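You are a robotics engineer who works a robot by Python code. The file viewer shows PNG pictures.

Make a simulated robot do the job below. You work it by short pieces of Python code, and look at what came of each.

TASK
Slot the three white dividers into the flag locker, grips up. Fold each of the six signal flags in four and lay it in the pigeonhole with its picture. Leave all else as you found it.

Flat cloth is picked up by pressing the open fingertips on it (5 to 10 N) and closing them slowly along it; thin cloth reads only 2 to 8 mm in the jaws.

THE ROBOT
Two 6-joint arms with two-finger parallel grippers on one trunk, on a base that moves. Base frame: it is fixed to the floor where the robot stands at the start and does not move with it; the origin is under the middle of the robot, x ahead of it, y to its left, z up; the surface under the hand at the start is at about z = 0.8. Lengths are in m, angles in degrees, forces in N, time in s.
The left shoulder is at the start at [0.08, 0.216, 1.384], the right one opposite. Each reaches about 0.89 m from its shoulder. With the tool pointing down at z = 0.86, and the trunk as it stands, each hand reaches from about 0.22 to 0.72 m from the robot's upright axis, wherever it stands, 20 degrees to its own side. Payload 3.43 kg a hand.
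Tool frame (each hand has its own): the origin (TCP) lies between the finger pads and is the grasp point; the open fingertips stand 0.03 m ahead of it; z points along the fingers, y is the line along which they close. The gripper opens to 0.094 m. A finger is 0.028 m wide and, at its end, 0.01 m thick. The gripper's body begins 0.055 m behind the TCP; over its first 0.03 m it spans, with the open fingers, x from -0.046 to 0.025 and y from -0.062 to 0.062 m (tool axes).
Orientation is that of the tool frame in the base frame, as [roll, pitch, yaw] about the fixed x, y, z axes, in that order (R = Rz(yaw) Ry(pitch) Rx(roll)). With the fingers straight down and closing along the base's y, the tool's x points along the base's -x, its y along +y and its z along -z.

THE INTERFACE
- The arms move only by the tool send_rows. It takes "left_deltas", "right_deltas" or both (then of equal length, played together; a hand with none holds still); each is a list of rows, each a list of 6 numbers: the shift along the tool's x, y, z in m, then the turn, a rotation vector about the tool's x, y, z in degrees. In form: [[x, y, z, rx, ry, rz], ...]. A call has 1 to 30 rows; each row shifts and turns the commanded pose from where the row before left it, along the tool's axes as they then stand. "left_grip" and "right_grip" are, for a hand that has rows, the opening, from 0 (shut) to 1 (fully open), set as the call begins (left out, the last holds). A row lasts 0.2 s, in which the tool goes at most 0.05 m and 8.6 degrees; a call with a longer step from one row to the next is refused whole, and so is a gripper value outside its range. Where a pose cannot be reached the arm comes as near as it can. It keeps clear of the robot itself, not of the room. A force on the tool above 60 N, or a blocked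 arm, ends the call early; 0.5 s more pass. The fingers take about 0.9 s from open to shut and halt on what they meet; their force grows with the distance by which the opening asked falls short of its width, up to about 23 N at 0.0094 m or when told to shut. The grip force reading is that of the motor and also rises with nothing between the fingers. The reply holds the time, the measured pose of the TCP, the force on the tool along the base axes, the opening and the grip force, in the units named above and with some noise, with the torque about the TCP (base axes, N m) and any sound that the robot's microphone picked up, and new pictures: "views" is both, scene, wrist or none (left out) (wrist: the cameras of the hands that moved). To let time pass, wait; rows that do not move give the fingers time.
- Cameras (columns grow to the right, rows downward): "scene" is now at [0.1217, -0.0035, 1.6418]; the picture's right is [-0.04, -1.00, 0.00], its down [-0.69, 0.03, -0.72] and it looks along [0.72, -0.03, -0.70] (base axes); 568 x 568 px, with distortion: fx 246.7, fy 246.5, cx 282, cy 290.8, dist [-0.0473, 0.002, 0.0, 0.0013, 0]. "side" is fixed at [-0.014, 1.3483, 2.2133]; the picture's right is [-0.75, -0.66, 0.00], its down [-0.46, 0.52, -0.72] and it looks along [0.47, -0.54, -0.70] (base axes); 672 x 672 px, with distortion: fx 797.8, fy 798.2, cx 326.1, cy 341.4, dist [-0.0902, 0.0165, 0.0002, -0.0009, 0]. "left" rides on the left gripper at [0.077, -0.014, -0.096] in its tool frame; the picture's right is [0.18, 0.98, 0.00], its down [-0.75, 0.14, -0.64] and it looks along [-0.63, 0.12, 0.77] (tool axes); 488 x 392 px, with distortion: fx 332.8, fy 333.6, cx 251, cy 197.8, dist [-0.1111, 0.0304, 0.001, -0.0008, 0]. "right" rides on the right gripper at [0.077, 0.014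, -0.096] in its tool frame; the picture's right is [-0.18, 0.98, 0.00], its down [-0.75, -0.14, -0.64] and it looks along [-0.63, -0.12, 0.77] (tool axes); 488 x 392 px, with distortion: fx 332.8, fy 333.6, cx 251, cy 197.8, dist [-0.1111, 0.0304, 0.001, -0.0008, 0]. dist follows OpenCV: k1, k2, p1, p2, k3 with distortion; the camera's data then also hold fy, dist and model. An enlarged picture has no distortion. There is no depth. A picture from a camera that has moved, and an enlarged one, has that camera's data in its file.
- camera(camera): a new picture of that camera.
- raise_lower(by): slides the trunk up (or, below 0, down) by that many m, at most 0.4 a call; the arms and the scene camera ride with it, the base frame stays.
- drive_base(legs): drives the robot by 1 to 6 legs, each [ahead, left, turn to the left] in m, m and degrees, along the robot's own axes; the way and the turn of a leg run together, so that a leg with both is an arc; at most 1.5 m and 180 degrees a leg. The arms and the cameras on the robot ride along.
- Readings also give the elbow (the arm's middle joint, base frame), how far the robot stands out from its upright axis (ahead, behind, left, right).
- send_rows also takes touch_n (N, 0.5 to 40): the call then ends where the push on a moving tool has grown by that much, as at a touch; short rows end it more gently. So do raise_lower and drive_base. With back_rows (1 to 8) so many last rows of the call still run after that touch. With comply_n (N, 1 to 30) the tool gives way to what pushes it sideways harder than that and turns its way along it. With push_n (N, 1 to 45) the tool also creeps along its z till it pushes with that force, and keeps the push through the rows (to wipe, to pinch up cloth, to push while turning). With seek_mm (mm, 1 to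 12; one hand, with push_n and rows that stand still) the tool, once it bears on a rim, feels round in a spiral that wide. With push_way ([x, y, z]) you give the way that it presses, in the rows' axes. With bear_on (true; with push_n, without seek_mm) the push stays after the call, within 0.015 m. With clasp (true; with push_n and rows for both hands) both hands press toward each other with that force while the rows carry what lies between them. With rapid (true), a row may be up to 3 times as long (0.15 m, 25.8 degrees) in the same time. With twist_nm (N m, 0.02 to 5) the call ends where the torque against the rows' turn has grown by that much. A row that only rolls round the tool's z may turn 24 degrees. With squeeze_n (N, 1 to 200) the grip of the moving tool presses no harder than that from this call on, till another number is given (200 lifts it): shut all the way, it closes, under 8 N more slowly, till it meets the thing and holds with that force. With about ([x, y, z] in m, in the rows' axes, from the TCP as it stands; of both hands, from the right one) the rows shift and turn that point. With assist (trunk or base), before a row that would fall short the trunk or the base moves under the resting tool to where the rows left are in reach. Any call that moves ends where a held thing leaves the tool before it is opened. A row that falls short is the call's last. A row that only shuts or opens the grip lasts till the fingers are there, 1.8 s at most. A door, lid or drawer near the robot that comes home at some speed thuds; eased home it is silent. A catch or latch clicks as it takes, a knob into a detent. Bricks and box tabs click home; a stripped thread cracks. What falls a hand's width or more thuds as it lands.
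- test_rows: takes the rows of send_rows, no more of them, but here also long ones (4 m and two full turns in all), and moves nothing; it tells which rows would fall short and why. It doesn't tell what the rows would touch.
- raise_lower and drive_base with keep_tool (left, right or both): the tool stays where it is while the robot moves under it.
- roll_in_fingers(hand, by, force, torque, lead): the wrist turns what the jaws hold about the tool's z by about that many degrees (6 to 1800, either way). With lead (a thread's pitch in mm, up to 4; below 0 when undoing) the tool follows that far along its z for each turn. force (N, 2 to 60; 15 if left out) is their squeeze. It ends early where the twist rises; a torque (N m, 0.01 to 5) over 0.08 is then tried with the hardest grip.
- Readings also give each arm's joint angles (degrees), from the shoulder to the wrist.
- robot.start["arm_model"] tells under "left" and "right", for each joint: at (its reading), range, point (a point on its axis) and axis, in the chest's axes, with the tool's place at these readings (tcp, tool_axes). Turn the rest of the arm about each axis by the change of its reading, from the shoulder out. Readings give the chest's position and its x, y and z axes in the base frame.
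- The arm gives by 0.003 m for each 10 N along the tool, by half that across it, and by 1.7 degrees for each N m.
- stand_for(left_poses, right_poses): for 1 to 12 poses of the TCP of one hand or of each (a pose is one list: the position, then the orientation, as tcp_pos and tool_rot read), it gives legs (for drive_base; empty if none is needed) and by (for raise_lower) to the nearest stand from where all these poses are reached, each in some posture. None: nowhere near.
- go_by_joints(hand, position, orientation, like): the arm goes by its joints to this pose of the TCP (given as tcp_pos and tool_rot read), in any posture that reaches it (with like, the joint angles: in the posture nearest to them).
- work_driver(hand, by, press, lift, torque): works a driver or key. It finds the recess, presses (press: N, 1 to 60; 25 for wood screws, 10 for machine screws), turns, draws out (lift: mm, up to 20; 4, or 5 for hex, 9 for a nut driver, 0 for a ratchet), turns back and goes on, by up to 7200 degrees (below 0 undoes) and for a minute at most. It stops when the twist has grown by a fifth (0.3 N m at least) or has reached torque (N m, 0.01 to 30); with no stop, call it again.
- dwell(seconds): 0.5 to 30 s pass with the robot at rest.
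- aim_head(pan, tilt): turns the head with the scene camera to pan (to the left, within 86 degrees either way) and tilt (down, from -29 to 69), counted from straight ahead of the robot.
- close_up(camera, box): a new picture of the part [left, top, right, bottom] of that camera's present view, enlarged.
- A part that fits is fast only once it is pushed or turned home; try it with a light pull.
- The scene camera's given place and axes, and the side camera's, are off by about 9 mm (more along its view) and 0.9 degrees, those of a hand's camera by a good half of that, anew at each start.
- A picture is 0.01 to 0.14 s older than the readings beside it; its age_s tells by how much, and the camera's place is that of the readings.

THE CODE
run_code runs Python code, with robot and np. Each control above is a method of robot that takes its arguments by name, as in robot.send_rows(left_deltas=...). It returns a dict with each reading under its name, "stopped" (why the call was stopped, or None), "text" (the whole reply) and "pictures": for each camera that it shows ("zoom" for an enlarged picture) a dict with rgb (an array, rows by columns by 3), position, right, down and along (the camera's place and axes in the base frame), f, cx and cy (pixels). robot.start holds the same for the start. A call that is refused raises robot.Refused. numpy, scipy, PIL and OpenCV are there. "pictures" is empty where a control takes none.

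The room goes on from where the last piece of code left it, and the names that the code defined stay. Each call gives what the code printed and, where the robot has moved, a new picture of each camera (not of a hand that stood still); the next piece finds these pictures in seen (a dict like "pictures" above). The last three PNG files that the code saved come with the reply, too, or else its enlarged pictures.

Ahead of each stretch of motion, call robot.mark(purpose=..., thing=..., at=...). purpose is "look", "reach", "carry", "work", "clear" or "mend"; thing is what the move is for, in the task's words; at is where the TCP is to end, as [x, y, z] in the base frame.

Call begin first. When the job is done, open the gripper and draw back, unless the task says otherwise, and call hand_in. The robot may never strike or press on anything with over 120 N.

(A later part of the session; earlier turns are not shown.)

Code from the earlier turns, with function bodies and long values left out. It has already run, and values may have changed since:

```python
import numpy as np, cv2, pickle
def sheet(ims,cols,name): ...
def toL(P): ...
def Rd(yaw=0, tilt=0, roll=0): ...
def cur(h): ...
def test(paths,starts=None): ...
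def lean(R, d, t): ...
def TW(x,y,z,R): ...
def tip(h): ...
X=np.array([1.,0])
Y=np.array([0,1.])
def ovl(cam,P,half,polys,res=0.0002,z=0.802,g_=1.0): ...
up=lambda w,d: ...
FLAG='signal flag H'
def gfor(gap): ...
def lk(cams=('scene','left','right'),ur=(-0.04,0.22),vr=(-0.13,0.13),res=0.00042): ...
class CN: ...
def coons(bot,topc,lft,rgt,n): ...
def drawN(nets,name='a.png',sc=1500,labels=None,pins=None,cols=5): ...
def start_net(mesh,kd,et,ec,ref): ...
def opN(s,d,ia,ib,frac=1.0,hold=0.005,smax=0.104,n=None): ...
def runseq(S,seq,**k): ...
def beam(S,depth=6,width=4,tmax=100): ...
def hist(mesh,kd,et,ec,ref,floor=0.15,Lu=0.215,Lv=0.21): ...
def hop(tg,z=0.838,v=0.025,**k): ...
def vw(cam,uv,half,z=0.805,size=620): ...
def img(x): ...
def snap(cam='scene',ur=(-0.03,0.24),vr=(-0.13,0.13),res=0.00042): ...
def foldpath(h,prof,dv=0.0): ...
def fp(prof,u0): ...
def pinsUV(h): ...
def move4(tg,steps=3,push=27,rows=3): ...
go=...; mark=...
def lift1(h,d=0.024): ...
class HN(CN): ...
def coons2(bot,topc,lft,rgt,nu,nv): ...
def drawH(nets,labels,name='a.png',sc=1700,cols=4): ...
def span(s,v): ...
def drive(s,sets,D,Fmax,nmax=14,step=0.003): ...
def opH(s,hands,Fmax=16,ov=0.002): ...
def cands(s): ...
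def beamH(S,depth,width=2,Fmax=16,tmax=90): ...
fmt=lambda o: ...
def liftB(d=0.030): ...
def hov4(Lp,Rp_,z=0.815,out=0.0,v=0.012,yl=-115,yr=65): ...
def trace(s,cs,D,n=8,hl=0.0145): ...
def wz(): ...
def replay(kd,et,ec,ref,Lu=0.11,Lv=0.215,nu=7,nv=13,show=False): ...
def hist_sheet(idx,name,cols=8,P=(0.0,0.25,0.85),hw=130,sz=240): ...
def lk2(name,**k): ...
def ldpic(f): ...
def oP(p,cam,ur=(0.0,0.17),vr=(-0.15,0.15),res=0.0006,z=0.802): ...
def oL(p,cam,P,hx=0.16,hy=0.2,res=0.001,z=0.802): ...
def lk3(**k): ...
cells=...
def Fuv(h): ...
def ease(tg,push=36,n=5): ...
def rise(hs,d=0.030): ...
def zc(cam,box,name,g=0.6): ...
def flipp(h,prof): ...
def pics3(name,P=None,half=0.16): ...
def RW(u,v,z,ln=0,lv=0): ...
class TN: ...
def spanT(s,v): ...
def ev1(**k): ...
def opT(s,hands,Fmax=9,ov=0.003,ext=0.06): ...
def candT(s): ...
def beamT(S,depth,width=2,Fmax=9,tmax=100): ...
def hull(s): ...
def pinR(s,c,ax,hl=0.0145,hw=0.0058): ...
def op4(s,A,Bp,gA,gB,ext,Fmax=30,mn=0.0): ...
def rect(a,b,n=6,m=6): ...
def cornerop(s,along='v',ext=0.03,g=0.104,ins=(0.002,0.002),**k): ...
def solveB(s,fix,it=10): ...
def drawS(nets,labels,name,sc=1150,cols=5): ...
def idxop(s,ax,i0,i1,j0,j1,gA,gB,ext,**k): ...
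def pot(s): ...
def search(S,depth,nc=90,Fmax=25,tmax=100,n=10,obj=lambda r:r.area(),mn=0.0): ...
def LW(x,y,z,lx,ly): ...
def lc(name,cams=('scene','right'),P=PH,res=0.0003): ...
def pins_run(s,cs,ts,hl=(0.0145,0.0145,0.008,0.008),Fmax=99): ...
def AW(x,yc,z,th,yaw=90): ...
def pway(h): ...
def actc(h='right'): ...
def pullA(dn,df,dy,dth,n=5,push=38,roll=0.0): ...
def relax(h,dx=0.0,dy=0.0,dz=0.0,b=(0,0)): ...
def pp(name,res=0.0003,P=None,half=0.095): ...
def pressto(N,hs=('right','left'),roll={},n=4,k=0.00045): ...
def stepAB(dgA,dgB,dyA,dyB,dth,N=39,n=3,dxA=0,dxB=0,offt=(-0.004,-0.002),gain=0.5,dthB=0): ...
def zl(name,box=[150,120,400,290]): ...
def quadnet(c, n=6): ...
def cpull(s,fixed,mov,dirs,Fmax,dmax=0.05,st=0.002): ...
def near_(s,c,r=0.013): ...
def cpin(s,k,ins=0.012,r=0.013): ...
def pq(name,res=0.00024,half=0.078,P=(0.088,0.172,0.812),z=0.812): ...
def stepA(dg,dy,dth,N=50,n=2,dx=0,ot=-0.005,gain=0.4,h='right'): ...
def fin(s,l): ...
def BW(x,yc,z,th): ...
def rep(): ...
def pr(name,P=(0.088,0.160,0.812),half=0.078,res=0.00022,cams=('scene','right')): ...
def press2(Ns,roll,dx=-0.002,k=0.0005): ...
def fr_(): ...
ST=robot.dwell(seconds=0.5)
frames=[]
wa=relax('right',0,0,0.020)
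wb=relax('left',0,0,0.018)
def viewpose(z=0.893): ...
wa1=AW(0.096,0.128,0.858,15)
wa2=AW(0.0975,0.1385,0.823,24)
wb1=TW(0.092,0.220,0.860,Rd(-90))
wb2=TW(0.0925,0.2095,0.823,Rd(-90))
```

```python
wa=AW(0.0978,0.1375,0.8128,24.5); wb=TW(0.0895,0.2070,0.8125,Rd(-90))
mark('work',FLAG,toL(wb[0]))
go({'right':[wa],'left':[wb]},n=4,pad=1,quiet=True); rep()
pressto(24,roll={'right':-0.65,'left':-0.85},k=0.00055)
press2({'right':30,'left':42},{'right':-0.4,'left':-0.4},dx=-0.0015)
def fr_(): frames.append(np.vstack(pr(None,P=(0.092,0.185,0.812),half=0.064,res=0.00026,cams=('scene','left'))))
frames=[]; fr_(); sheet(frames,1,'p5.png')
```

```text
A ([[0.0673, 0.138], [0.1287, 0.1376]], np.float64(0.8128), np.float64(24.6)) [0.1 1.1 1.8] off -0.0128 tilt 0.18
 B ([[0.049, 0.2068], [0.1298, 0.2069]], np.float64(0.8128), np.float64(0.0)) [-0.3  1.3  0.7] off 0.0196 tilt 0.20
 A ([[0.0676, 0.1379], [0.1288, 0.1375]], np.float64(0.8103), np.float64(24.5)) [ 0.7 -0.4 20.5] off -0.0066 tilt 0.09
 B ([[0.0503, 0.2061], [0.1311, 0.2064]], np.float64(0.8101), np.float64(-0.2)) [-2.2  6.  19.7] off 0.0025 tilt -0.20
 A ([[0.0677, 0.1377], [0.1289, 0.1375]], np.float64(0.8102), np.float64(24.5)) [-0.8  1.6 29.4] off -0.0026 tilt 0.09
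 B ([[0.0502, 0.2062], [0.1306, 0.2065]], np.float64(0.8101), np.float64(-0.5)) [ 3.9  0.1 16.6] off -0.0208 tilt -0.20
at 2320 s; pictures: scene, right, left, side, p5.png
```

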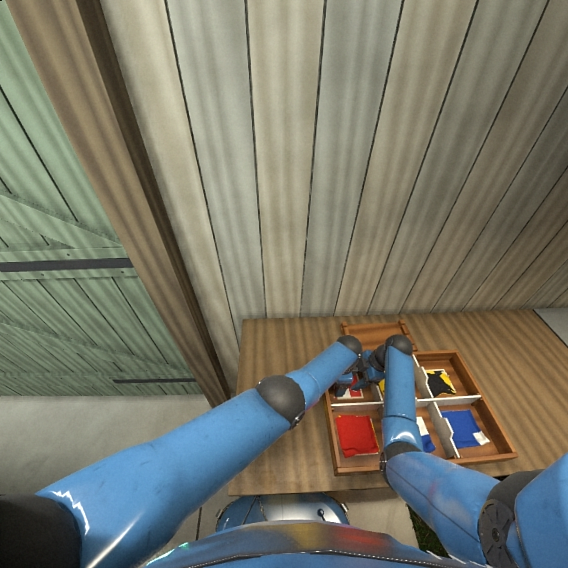

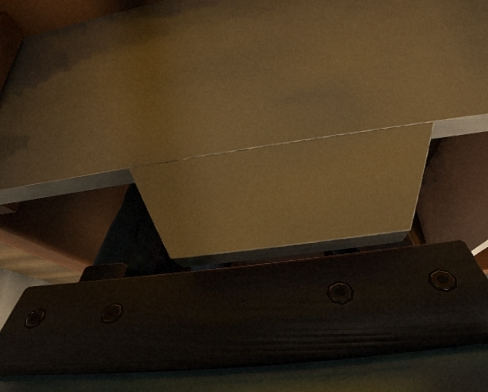

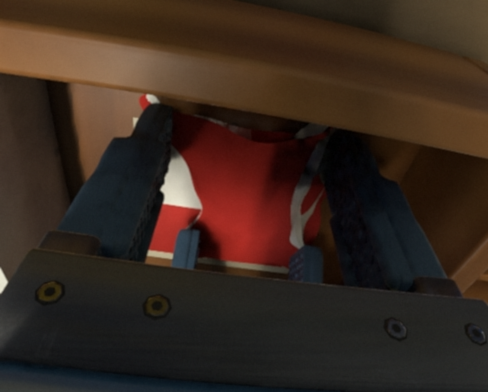

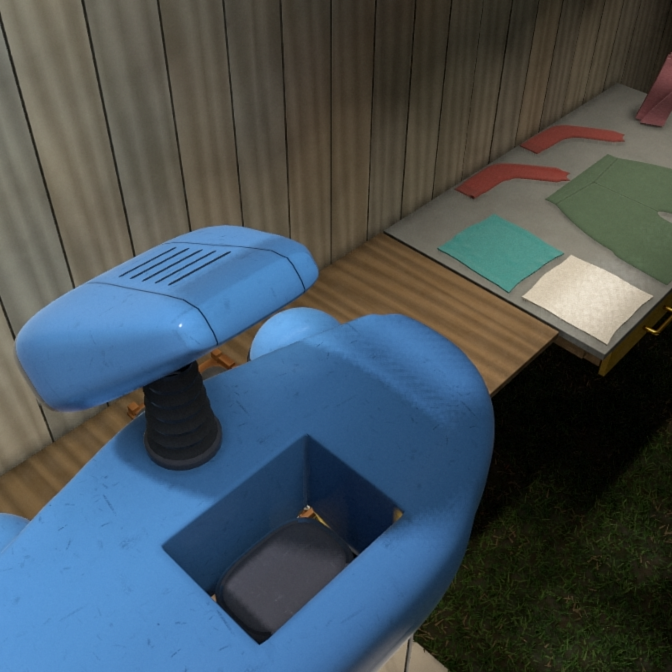

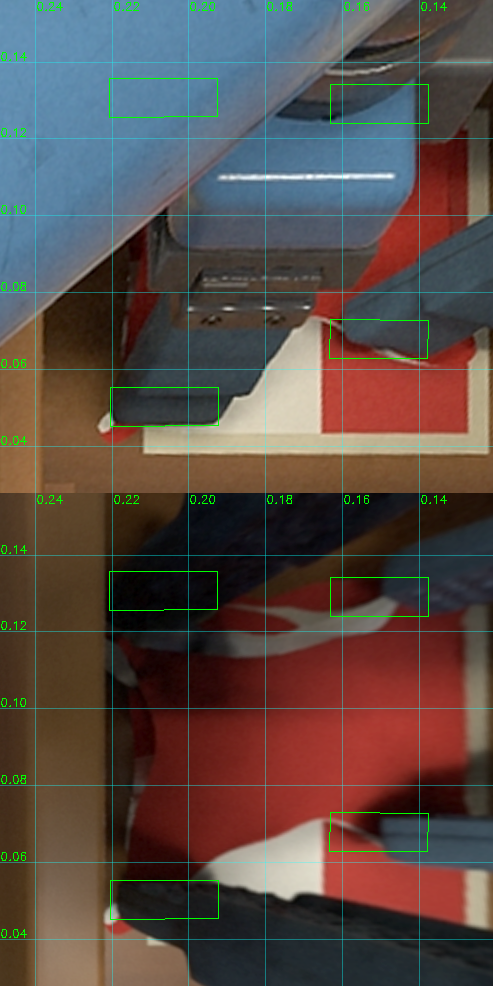

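```python
print(ST['text'])
```

```text
time_s: 2319.5
left_tcp_pos: [0.8905, 0.8261, 0.8401]
left_tool_rot: [-179.8, 0.5, 87.1]
left_ft_force: [3.9, -0.1, 16.6]
left_moment: [-0.19, 0.24, -0.13]
left_finger_gap: 0.0704
left_grasp_force: 0.0
left_joint angles: [-46.0, 49.6, 0.0, 19.5, 0.5, -69.2, -44.2]
left_elbow: [0.708, 1.039, 1.191]
left hand out of reach, approached as far as the arm can: row 2 (row 2: the arm is stretched; short by 0.005 m and 0.0 degrees)
right_tcp_pos: [0.8945, 0.7571, 0.8433]
right_tool_rot: [-179.9, 24.5, -93.3]
right_ft_force: [-0.7, 1.6, 29.4]
right_moment: [-0.06, 0.09, -0.19]
right_finger_gap: 0.0512
right_grasp_force: 0.1
right_joint angles: [19.2, 12.9, 0.0, 79.2, 23.5, -99.8, -106.3]
right_elbow: [0.597, 0.791, 1.053]
left joints allow a turn about the tool's z of: [120.0, -210.0]
right joints allow a turn about the tool's z of: [140.0, -60.0]
trunk travel left (down, up): [-0.728, 0.112]
robot x, y, heading: [0.4176, 1.0542, -3.0]
stands out: [0.54, 0.36, 0.34, 0.42]
chest position: [0.4156, 1.0574, 1.3973]
chest axes: [[0.9987, -0.0517, 0.0036], [0.0517, 0.9987, -0.0021], [-0.0035, 0.0023, 1.0]]
head pan, tilt: [-2.2, 44.0]
stops so far: 1
at 2320 s; pictures: none, as the robot has not moved
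```

```python
mark('work',FLAG,toL(cur('left')[0]))
ST=robot.raise_lower(by=-0.03,keep_tool='both'); print(ST['text']); rep()
```

```text
time_s: 2320.6
left_tcp_pos: [0.8898, 0.8266, 0.8401]
left_tool_rot: [-179.8, 0.6, 87.1]
left_ft_force: [3.7, -1.8, 14.3]
left_moment: [-0.07, 0.05, -0.05]
left_finger_gap: 0.0706
left_grasp_force: 0.1
left_joint angles: [-46.0, 42.8, 0.0, 39.0, 0.6, -81.7, -44.1]
left_elbow: [0.69, 1.0599, 1.125]
right_tcp_pos: [0.8945, 0.7571, 0.8434]
right_tool_rot: [-180.0, 24.5, -93.4]
right_ft_force: [-0.3, 1.6, 26.2]
right_moment: [-0.07, 0.04, -0.18]
right_finger_gap: 0.0512
right_grasp_force: 0.1
right_joint angles: [19.2, 12.8, 0.0, 85.1, 24.0, -105.1, -103.9]
right_elbow: [0.596, 0.791, 1.021]
trunk travel left (down, up): [-0.698, 0.142]
robot x, y, heading: [0.4174, 1.0543, -3.0]
stands out: [0.54, 0.36, 0.34, 0.42]
chest position: [0.4161, 1.057, 1.3662]
chest axes: [[0.9987, -0.0516, 0.0032], [0.0516, 0.9987, -0.0018], [-0.0031, 0.0019, 1.0]]
head pan, tilt: [-2.2, 44.0]
stops so far: 1
 A ([[0.0677, 0.1378], [0.1289, 0.1375]], np.float64(0.8103), np.float64(24.5)) [-0.4  1.6 26.2] off -0.0014 tilt 0.00
 B ([[0.0494, 0.2066], [0.13, 0.2069]], np.float64(0.8101), np.float64(-0.6)) [ 3.8 -1.6 14.3] off -0.0105 tilt -0.20
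at 2321 s; pictures: scene, side
```

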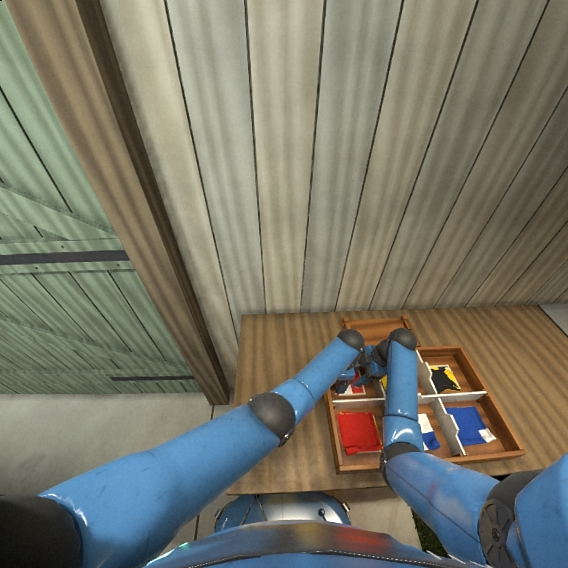

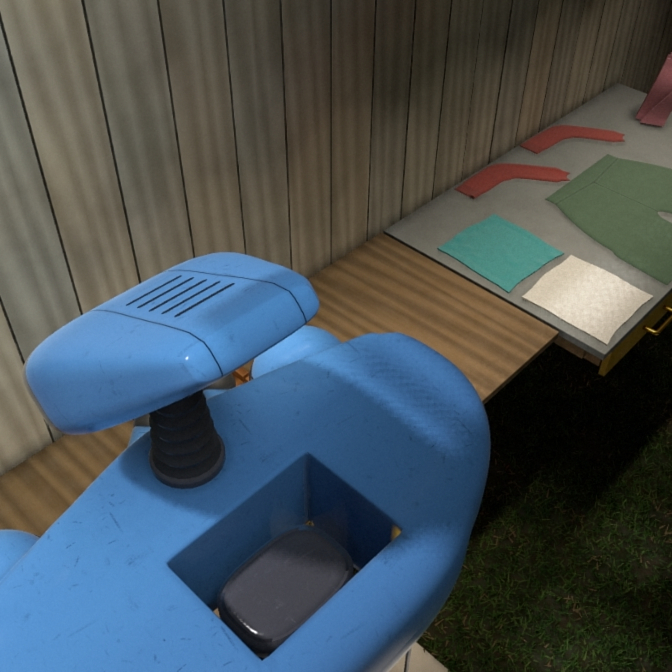

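```python
press2({'right':31,'left':40},{'right':-0.3,'left':-0.3},dx=-0.0015,k=0.00042)
stepA(0,0.012,1.6,N=41,n=5,ot=-0.003,h='left'); fr_()
sheet(frames[-2:],2,'p5.png')
```

```text
A ([[0.0659, 0.1385], [0.1263, 0.1381]], np.float64(0.8102), np.float64(24.3)) [ 4.8 -2.2 26.4] off -0.0002 tilt 0.09
 B ([[0.0498, 0.2061], [0.1302, 0.2066]], np.float64(0.81), np.float64(-0.4)) [-5.2  8.3 40.1] off 0.0092 tilt -0.20
 A ([[0.066, 0.1383], [0.1262, 0.1381]], np.float64(0.8102), np.float64(24.8)) [ 2.2  0.8 29.2] off 0.0031 tilt 0.00
 B ([[0.0489, 0.2105], [0.1295, 0.2109]], np.float64(0.81), np.float64(-0.3)) [ 2.1 -8.4 33.6] off -0.0125 tilt -0.20
at 2324 s; pictures: scene, left, side, p5.png
```

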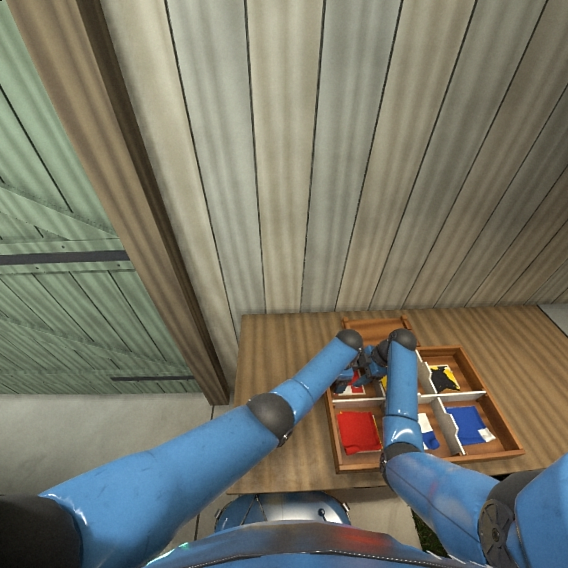

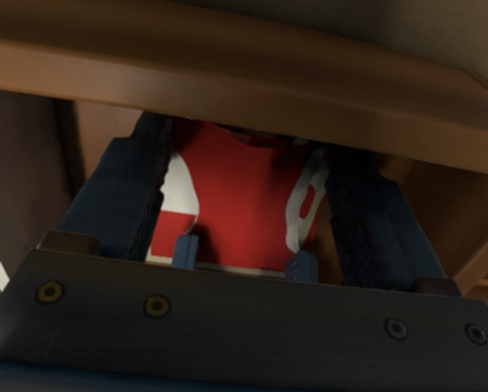

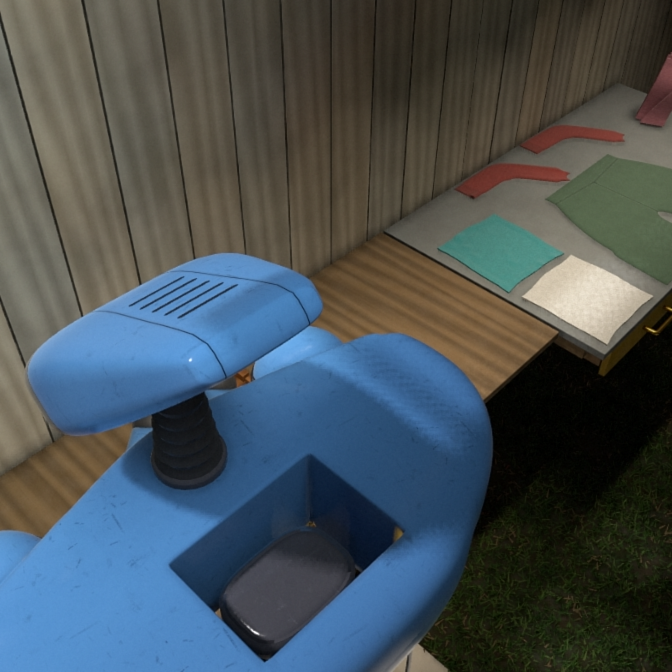

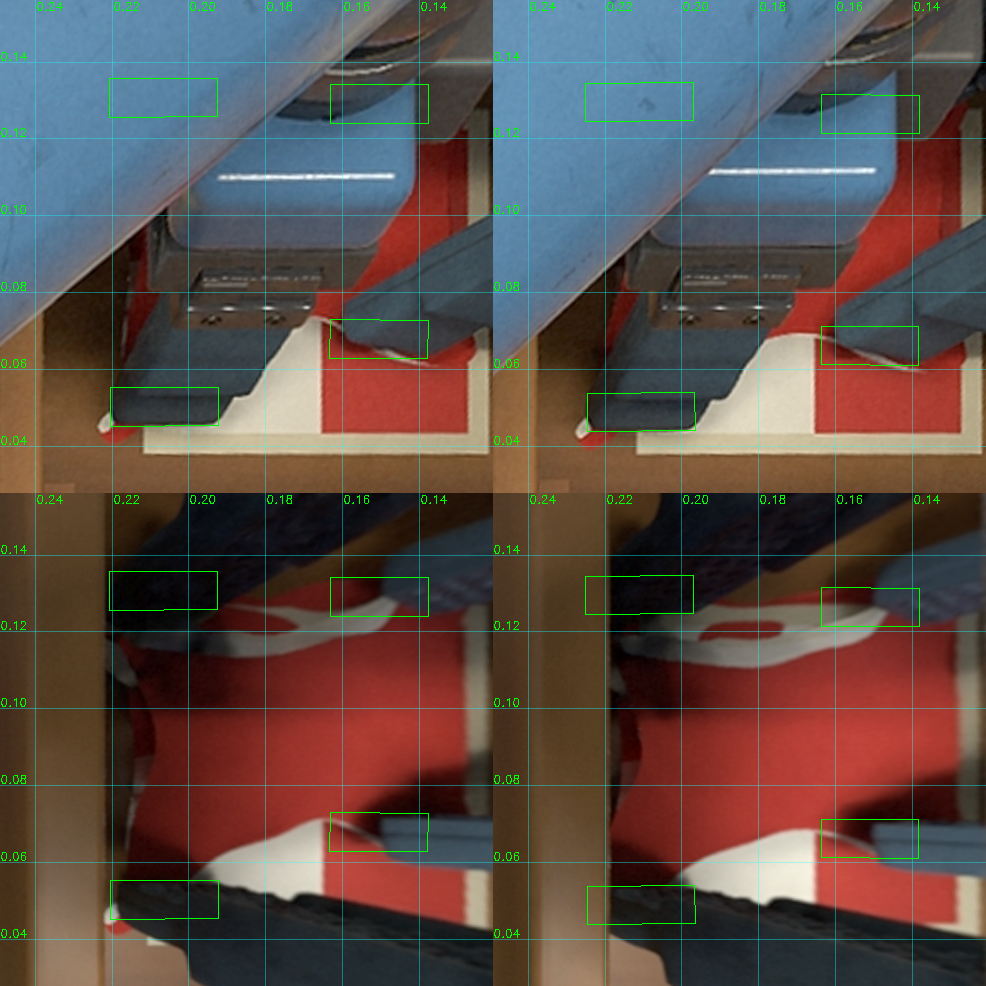

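```python
stepA(0,0.009,0.6,N=44,n=5,ot=-0.003,h='left'); fr_()
stepA(0.007,0.006,0.3,N=43,n=4,ot=-0.003,h='left'); fr_()
sheet(frames[-3:],3,'p5.png')
```

```text
A ([[0.0657, 0.1385], [0.1261, 0.1383]], np.float64(0.8102), np.float64(24.8)) [ 3.2  1.9 27.9] off 0.0014 tilt 0.00
 B ([[0.0495, 0.2163], [0.1299, 0.2162]], np.float64(0.81), np.float64(0.1)) [ -2.4 -12.7  38.7] off 0.0016 tilt -0.10
 A ([[0.0656, 0.1389], [0.126, 0.1387]], np.float64(0.8102), np.float64(25.0)) [ 2.7  3.7 29.1] off 0.0010 tilt -0.00
 B ([[0.0469, 0.2201], [0.1331, 0.2198]], np.float64(0.81), np.float64(-0.1)) [  0.8 -18.3  39. ] off -0.0007 tilt -0.10
   lag 0.0012
at 2327 s; pictures: scene, left, side, p5.png
```

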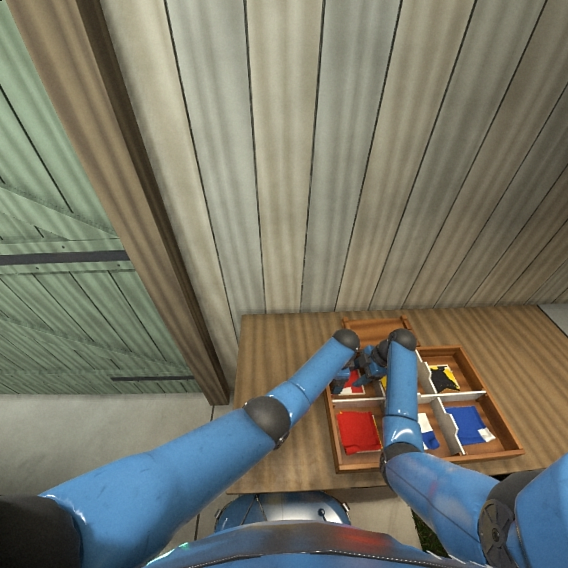

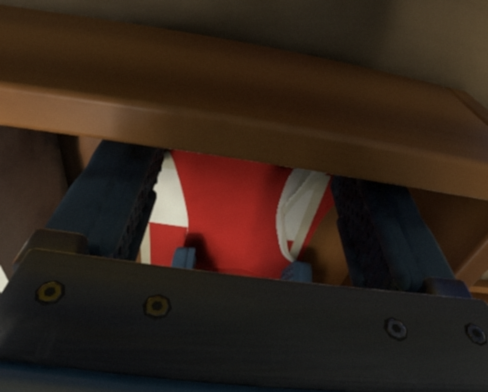

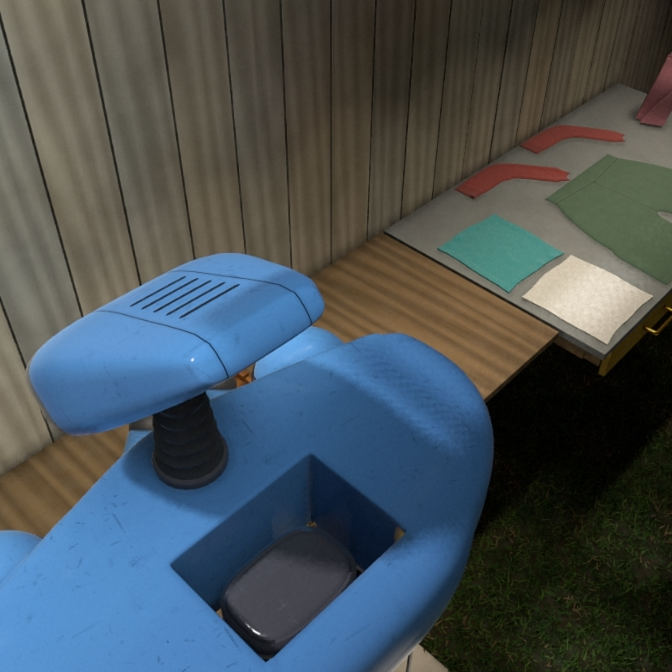

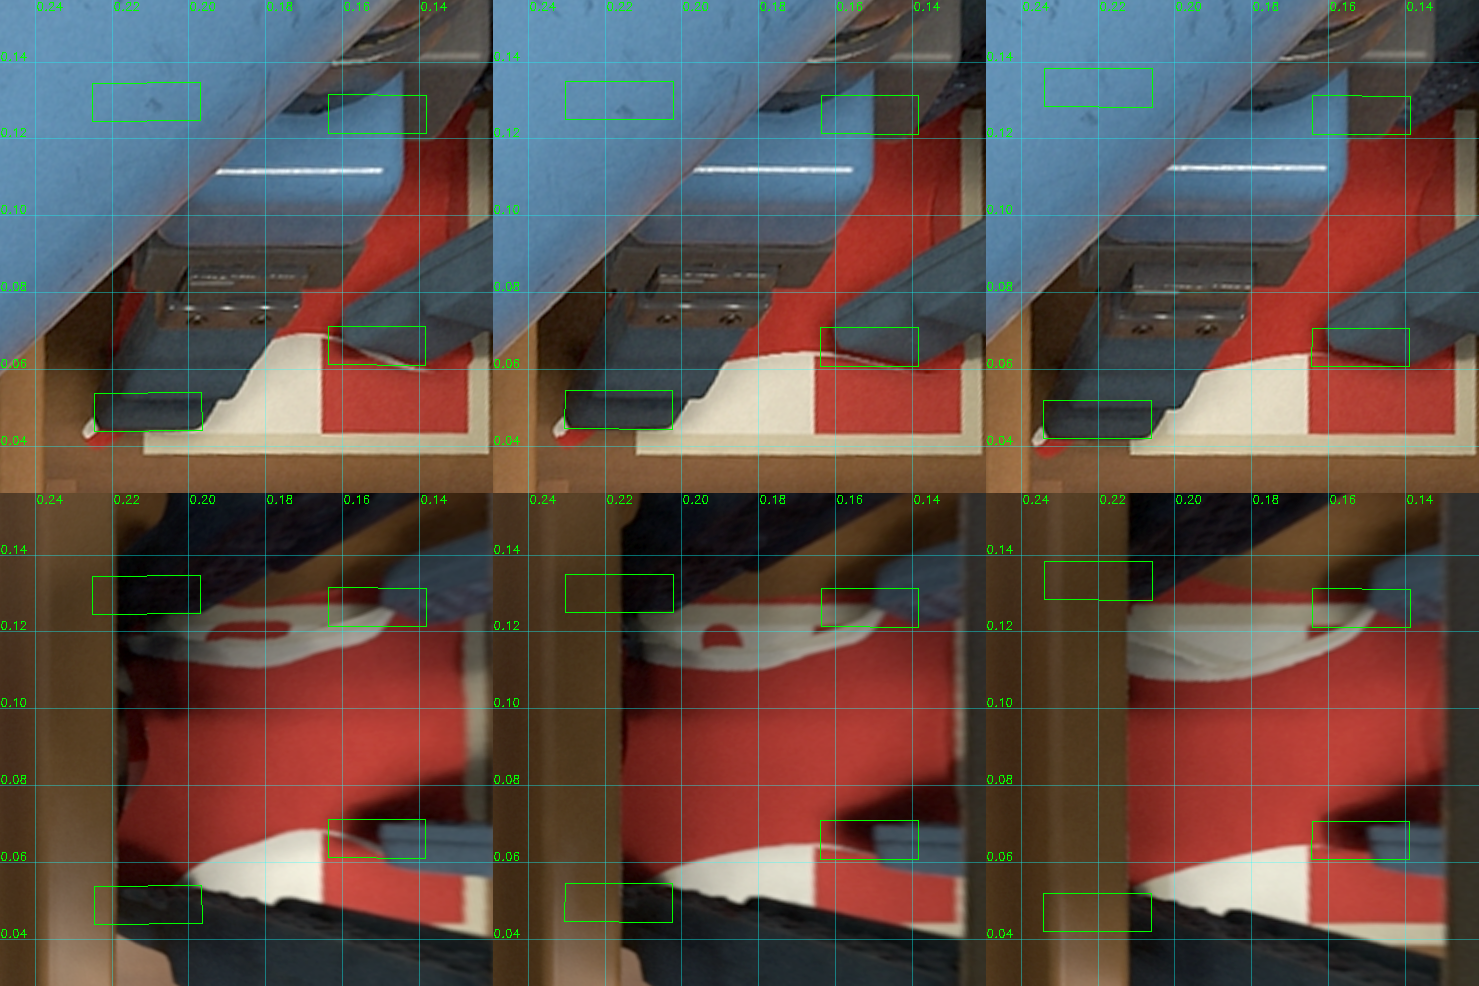

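```python
wb=relax('left',0,-0.002,0.004); wb=(wb[0],lean(wb[1],Y,-2.0)); wa=relax('right',0,0,0.002)
mark('clear',FLAG,toL(wb[0])+[0,0,0.07])
go({'right':[wa],'left':[wb]},n=5,pad=1,quiet=True); rep()
wa=relax('right',0,0,0.018); wb=relax('left',0,0,0.019)
go({'right':[wa],'left':[wb]},n=11,pad=0,quiet=True); rep()
def viewpose(z=0.888):
    ta=tip('right'); tb=tip('left')
    wa0=up(cur('right'),0.012); wb0=up(cur('left'),0.012)
    go({'right':[wa0],'left':[wb0]},n=4,pad=0,quiet=True)
    wa1=TW(ta[0]-0.003,min(ta[1],0.134),0.862,lean(Rd(90),Y,12)); wb1=TW(tb[0],0.224,0.862,lean(Rd(-90),X,3))
    wb2=TW(0.092,0.232,z,lean(Rd(-90),X,10)); wa2=TW(0.092,0.118,z,lean(Rd(90),X,10))
    test({'right':[wa1,wa2],'left':[wb1,wb2]})
    mark('clear',FLAG,toL(wa2[0]))
    go({'right':[wa1,wa2],'left':[wb1,wb2]},v=0.016,pad=1,quiet=True,left_grip=1.0,right_grip=1.0); print(ST['stopped'])
viewpose()
pq('p4.png')
```

```text
A ([[0.066, 0.1407], [0.1262, 0.1404]], np.float64(0.8103), np.float64(24.4)) [-1.1 -2.8 22.8] off 0.0108 tilt -0.18
 B ([[0.0468, 0.2195], [0.1332, 0.2196]], np.float64(0.81), np.float64(-0.1)) [ 1.6  4.1 38.7] off -0.0066 tilt -0.20
 A ([[0.0653, 0.1389], [0.1261, 0.1386]], np.float64(0.8168), np.float64(24.7)) [ 0.2 -1.2  0.5] off 0.1096 tilt -1.18
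 B ([[0.0458, 0.2226], [0.1334, 0.2226]], np.float64(0.8102), np.float64(0.2)) [1.2 0.4 4.1] off -0.0254 tilt -0.20
every row is in reach
None
at 2336 s; pictures: scene, right, left, side, p4.png
```

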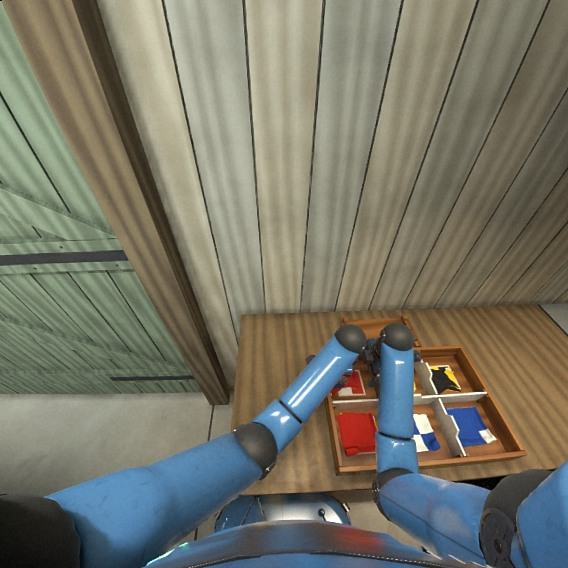

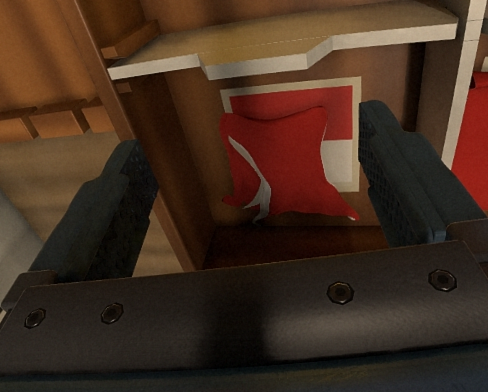

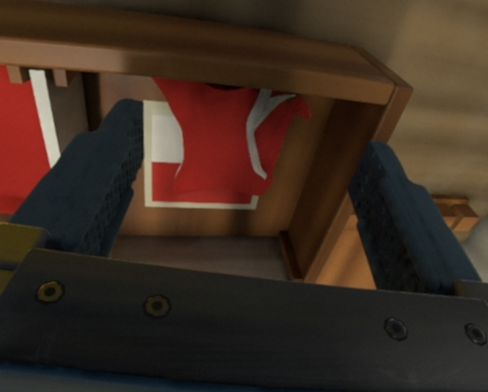

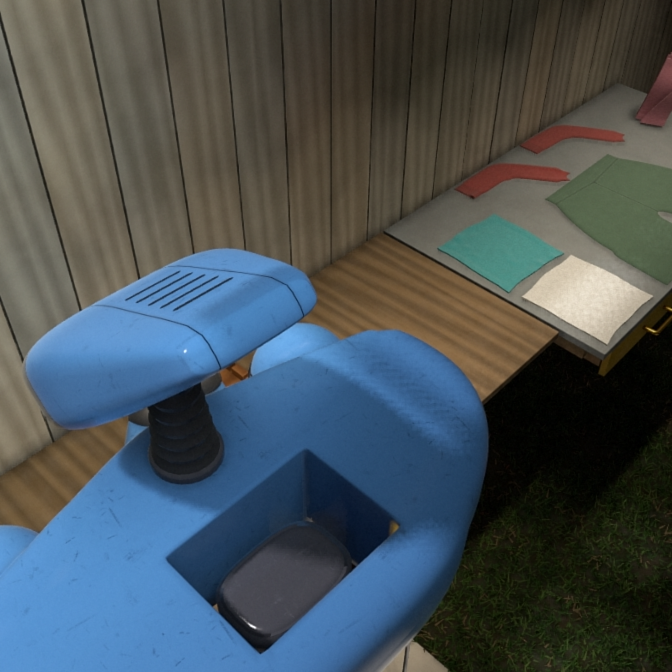

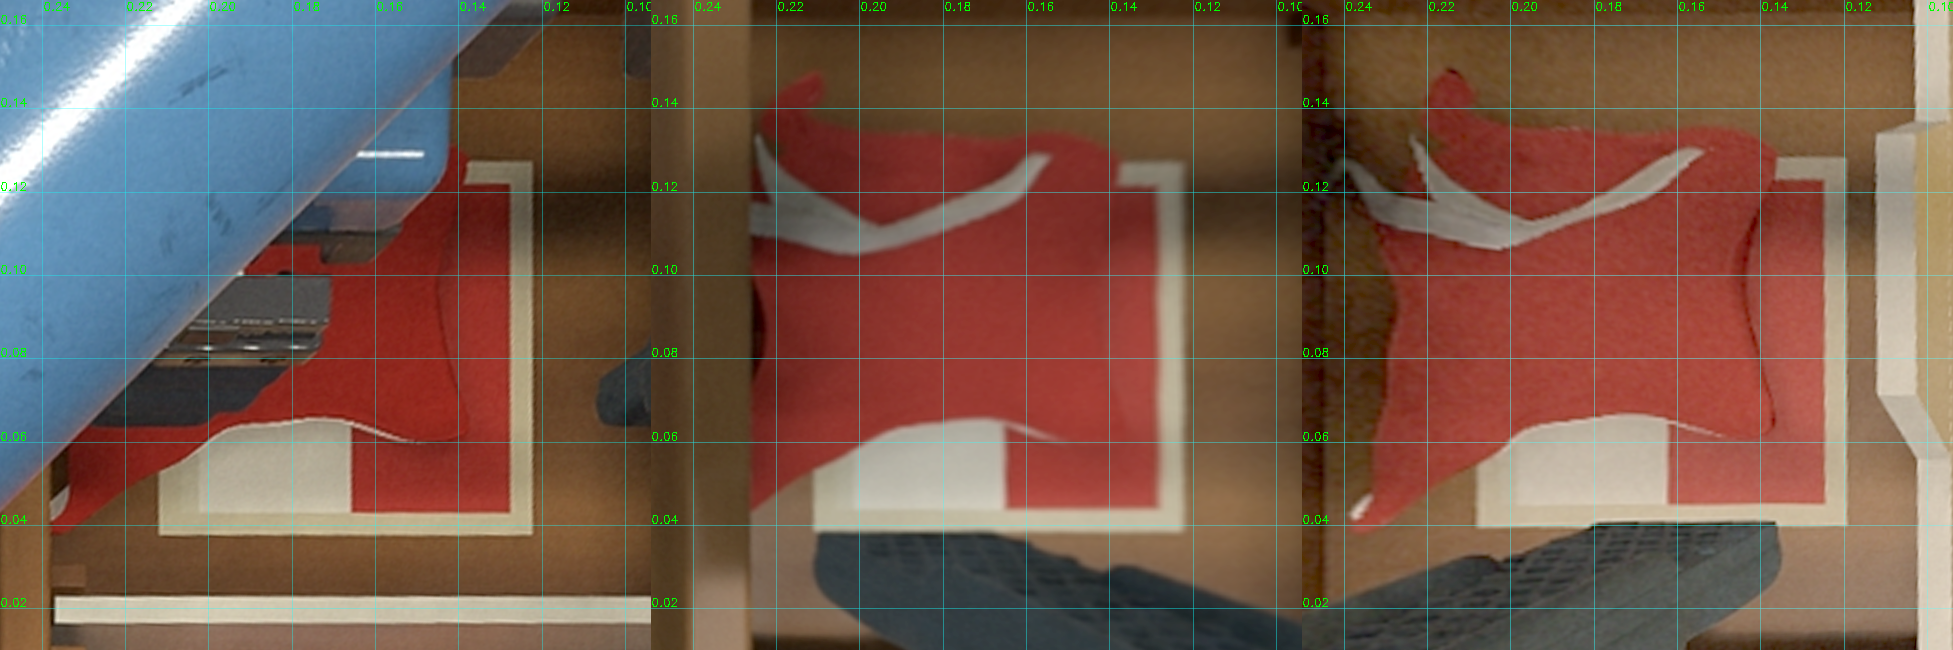

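```python
print(cells)
ims=[]
for k,P in cells.items():
    P=np.array([P[0],P[1],0.812]); im=ovl('scene',P,0.088,[],0.00033,z=0.812,g_=0.85); cv2.putText(im,k,(440,500),0,1.2,(255,255,255),2); ims.append(im)
sheet(ims,3,'all.png')
```

```text
{'H': (0.0845, 0.1675), 'Q': (0.0845, 0), 'L': (0.0845, -0.1675), 'O': (-0.0845, 0.1675), 'N': (-0.0845, 0), 'P': (-0.0845, -0.1675)}
at 2336 s; pictures: all.png
```

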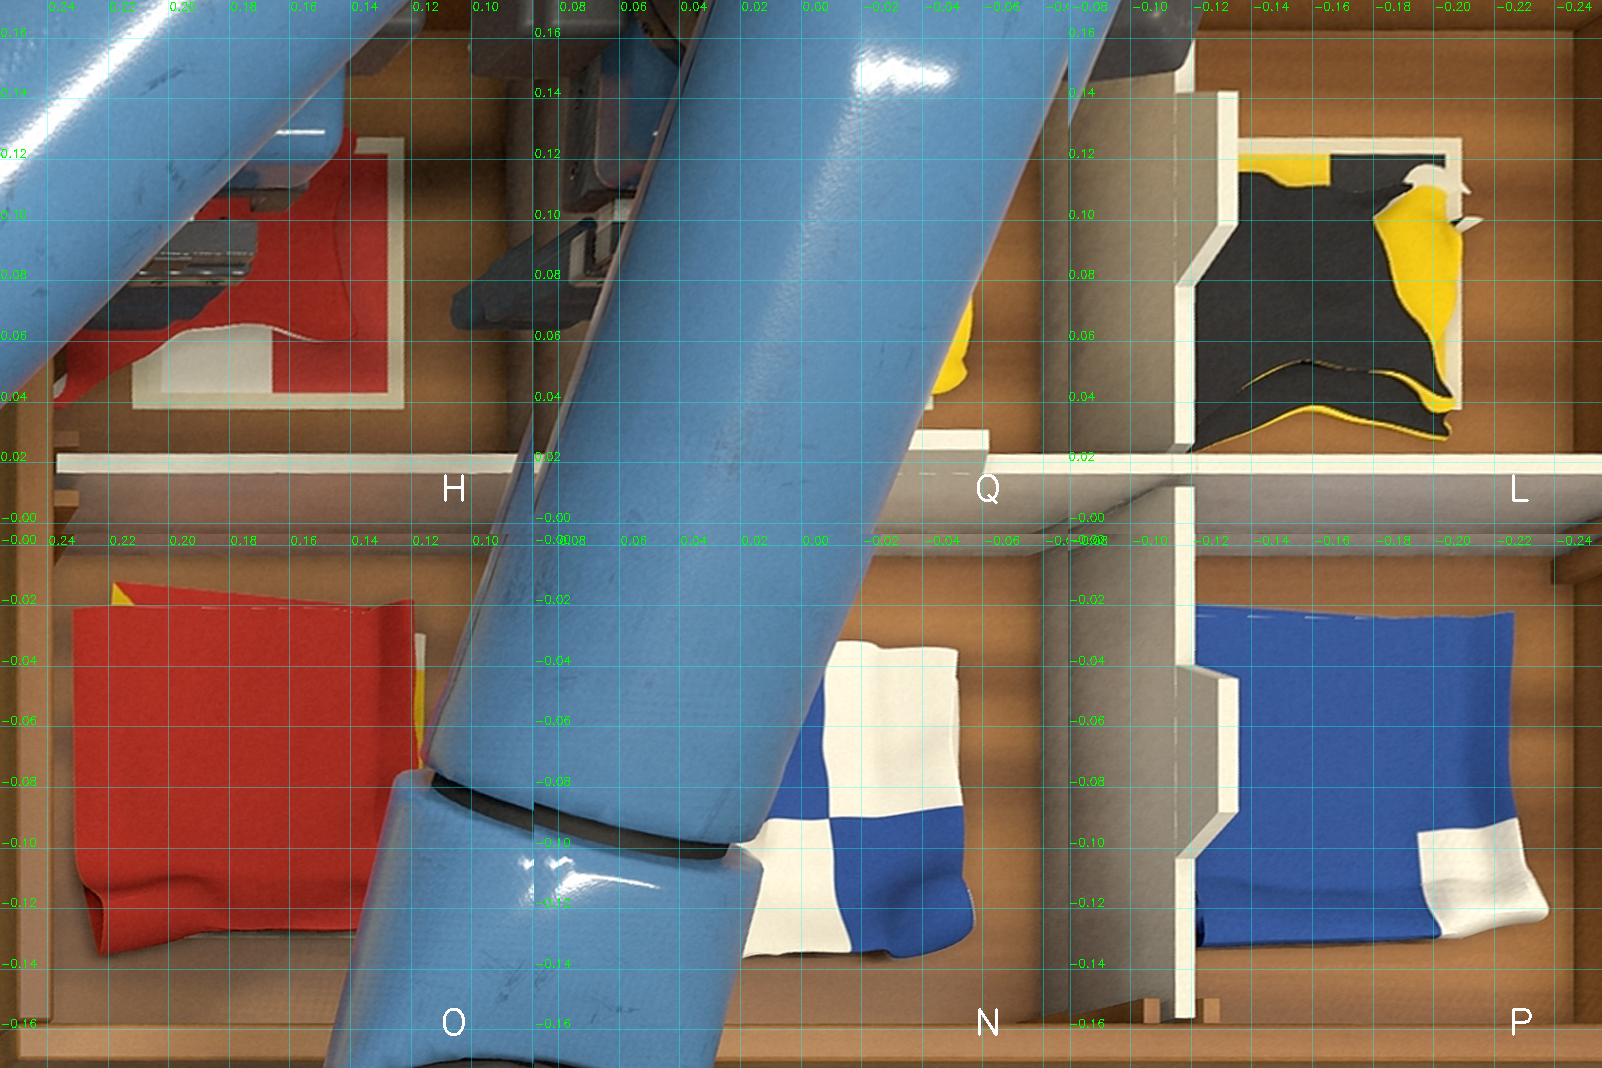

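```python
wa1=AW(0.094,0.136,0.858,17); wa2=AW(0.0945,0.1505,0.823,26); wa3=AW(0.0945,0.1510,0.8128,26)
wb1=TW(0.082,0.224,0.860,Rd(-90)); wb2=TW(0.0795,0.2195,0.823,Rd(-90)); wb3=TW(0.0795,0.2195,0.8128,Rd(-90))
test({'right':[wa1,wa2,wa3],'left':[wb1,wb2,wb3]})
mark('reach',FLAG,toL(wb3[0]))
go({'right':[wa1,wa2],'left':[wb1,wb2]},v=0.015,pad=0,quiet=True,left_grip=gfor(0.0395),right_grip=gfor(0.046))
go({'right':[wa3],'left':[wb3]},n=4,pad=1,quiet=True); rep()
mark('work',FLAG,toL(wb3[0]))
pressto(24,roll={'right':-0.6,'left':-0.6},k=0.00055)
press2({'right':33,'left':44},{'right':-0.45,'left':-0.4},dx=-0.0015,k=0.00048)
frames=[]; fr_(); sheet(frames,1,'p5.png')
```

```text
every row is in reach
 A ([[0.0665, 0.1517], [0.1225, 0.1515]], np.float64(0.8127), np.float64(26.0)) [2.2 0.5 0. ] off -0.0929 tilt 0.18
 B ([[0.0551, 0.2199], [0.1049, 0.2197]], np.float64(0.8124), np.float64(-0.1)) [0.1 2.5 0.3] off 0.0195 tilt 0.20
 A ([[0.0665, 0.1516], [0.1225, 0.1516]], np.float64(0.8102), np.float64(26.0)) [ 4.1  0.9 18.9] off -0.0084 tilt 0.00
 B ([[0.056, 0.218], [0.1038, 0.218]], np.float64(0.8104), np.float64(-0.6)) [-1.3  2.6 17.2] off 0.0079 tilt 0.20
 A ([[0.0665, 0.1517], [0.1225, 0.1516]], np.float64(0.8101), np.float64(25.9)) [ 2.5  0.  32.7] off -0.0099 tilt 0.09
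 B ([[0.056, 0.218], [0.1036, 0.218]], np.float64(0.8103), np.float64(-0.5)) [-0.6  6.  40.4] off 0.0000 tilt 0.30
at 2344 s; pictures: scene, right, left, side, p5.png
```

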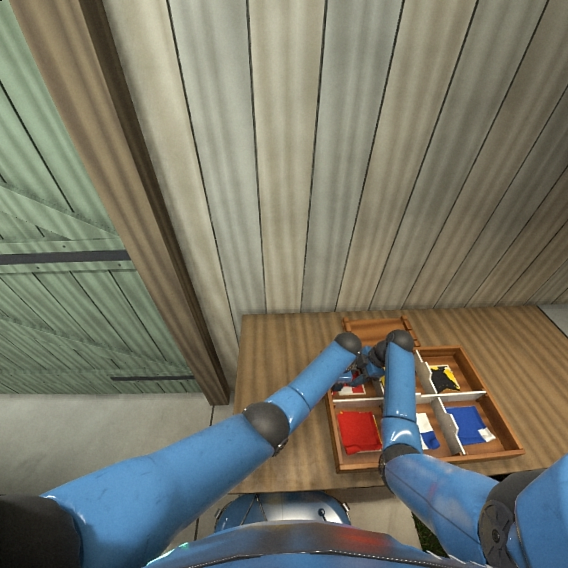

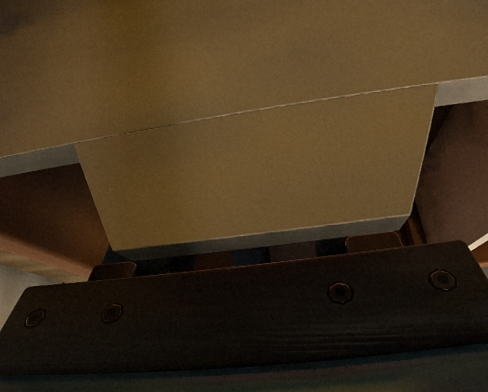

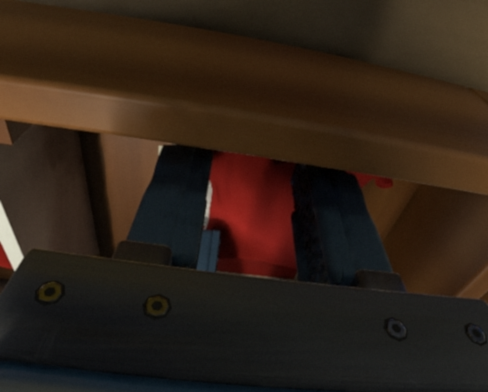

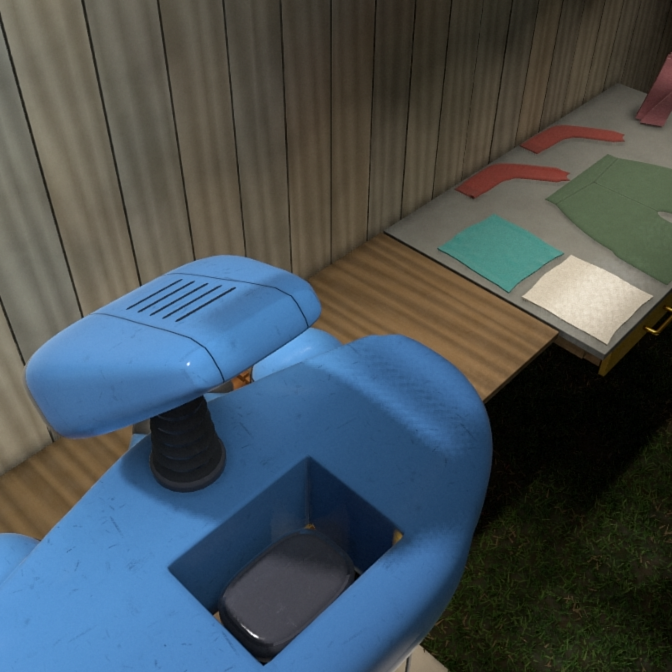

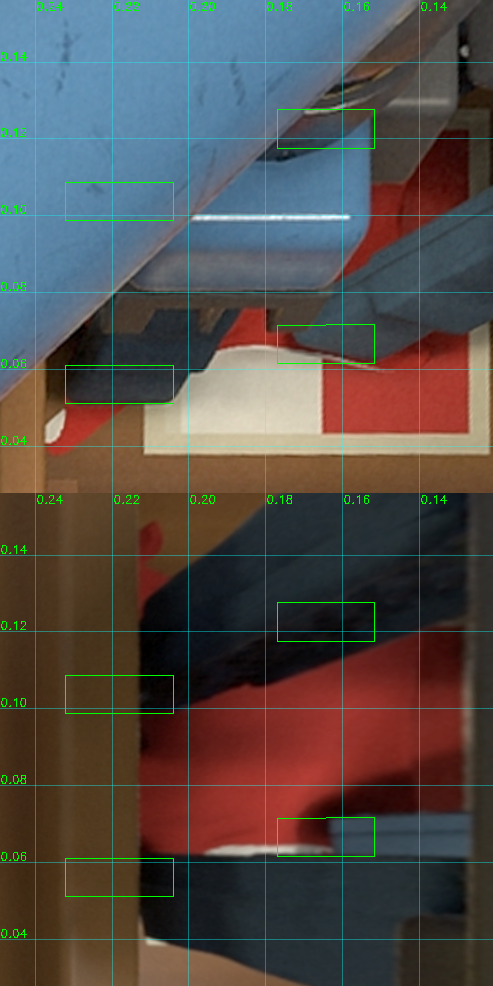

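```python
stepA(0.012,0.003,0.4,N=44,n=3,ot=-0.002,h='left'); fr_()
stepA(0.012,0.002,0.0,N=44,n=3,ot=-0.002,h='left'); fr_()
stepA(0.011,0.001,0.0,N=44,n=3,ot=-0.002,h='left'); fr_()
sheet(frames[-3:],3,'p5.png')
```

```text
A ([[0.0665, 0.1516], [0.1225, 0.1516]], np.float64(0.8101), np.float64(26.0)) [ 2.9  1.  32.1] off -0.0100 tilt 0.09
 B ([[0.0522, 0.2176], [0.1086, 0.2176]], np.float64(0.8103), np.float64(-0.7)) [ 1.4  0.4 41.8] off -0.0049 tilt 0.20
   lag 0.0032
 A ([[0.0666, 0.1515], [0.1224, 0.1516]], np.float64(0.8101), np.float64(26.3)) [ 4.7  2.8 33.1] off -0.0112 tilt 0.09
 B ([[0.0476, 0.2172], [0.1134, 0.217]], np.float64(0.8103), np.float64(-0.8)) [ 0.7 -6.4 42.4] off -0.0019 tilt 0.20
   lag 0.0026
 A ([[0.0666, 0.1515], [0.1224, 0.1515]], np.float64(0.8101), np.float64(26.2)) [ 3.7  2.1 33.1] off -0.0104 tilt 0.09
 B ([[0.0444, 0.2179], [0.1184, 0.2174]], np.float64(0.8103), np.float64(-0.8)) [ 4.8 -7.  41.3] off -0.0113 tilt 0.20
   lag 0.0028
at 2350 s; pictures: scene, left, side, p5.png
```

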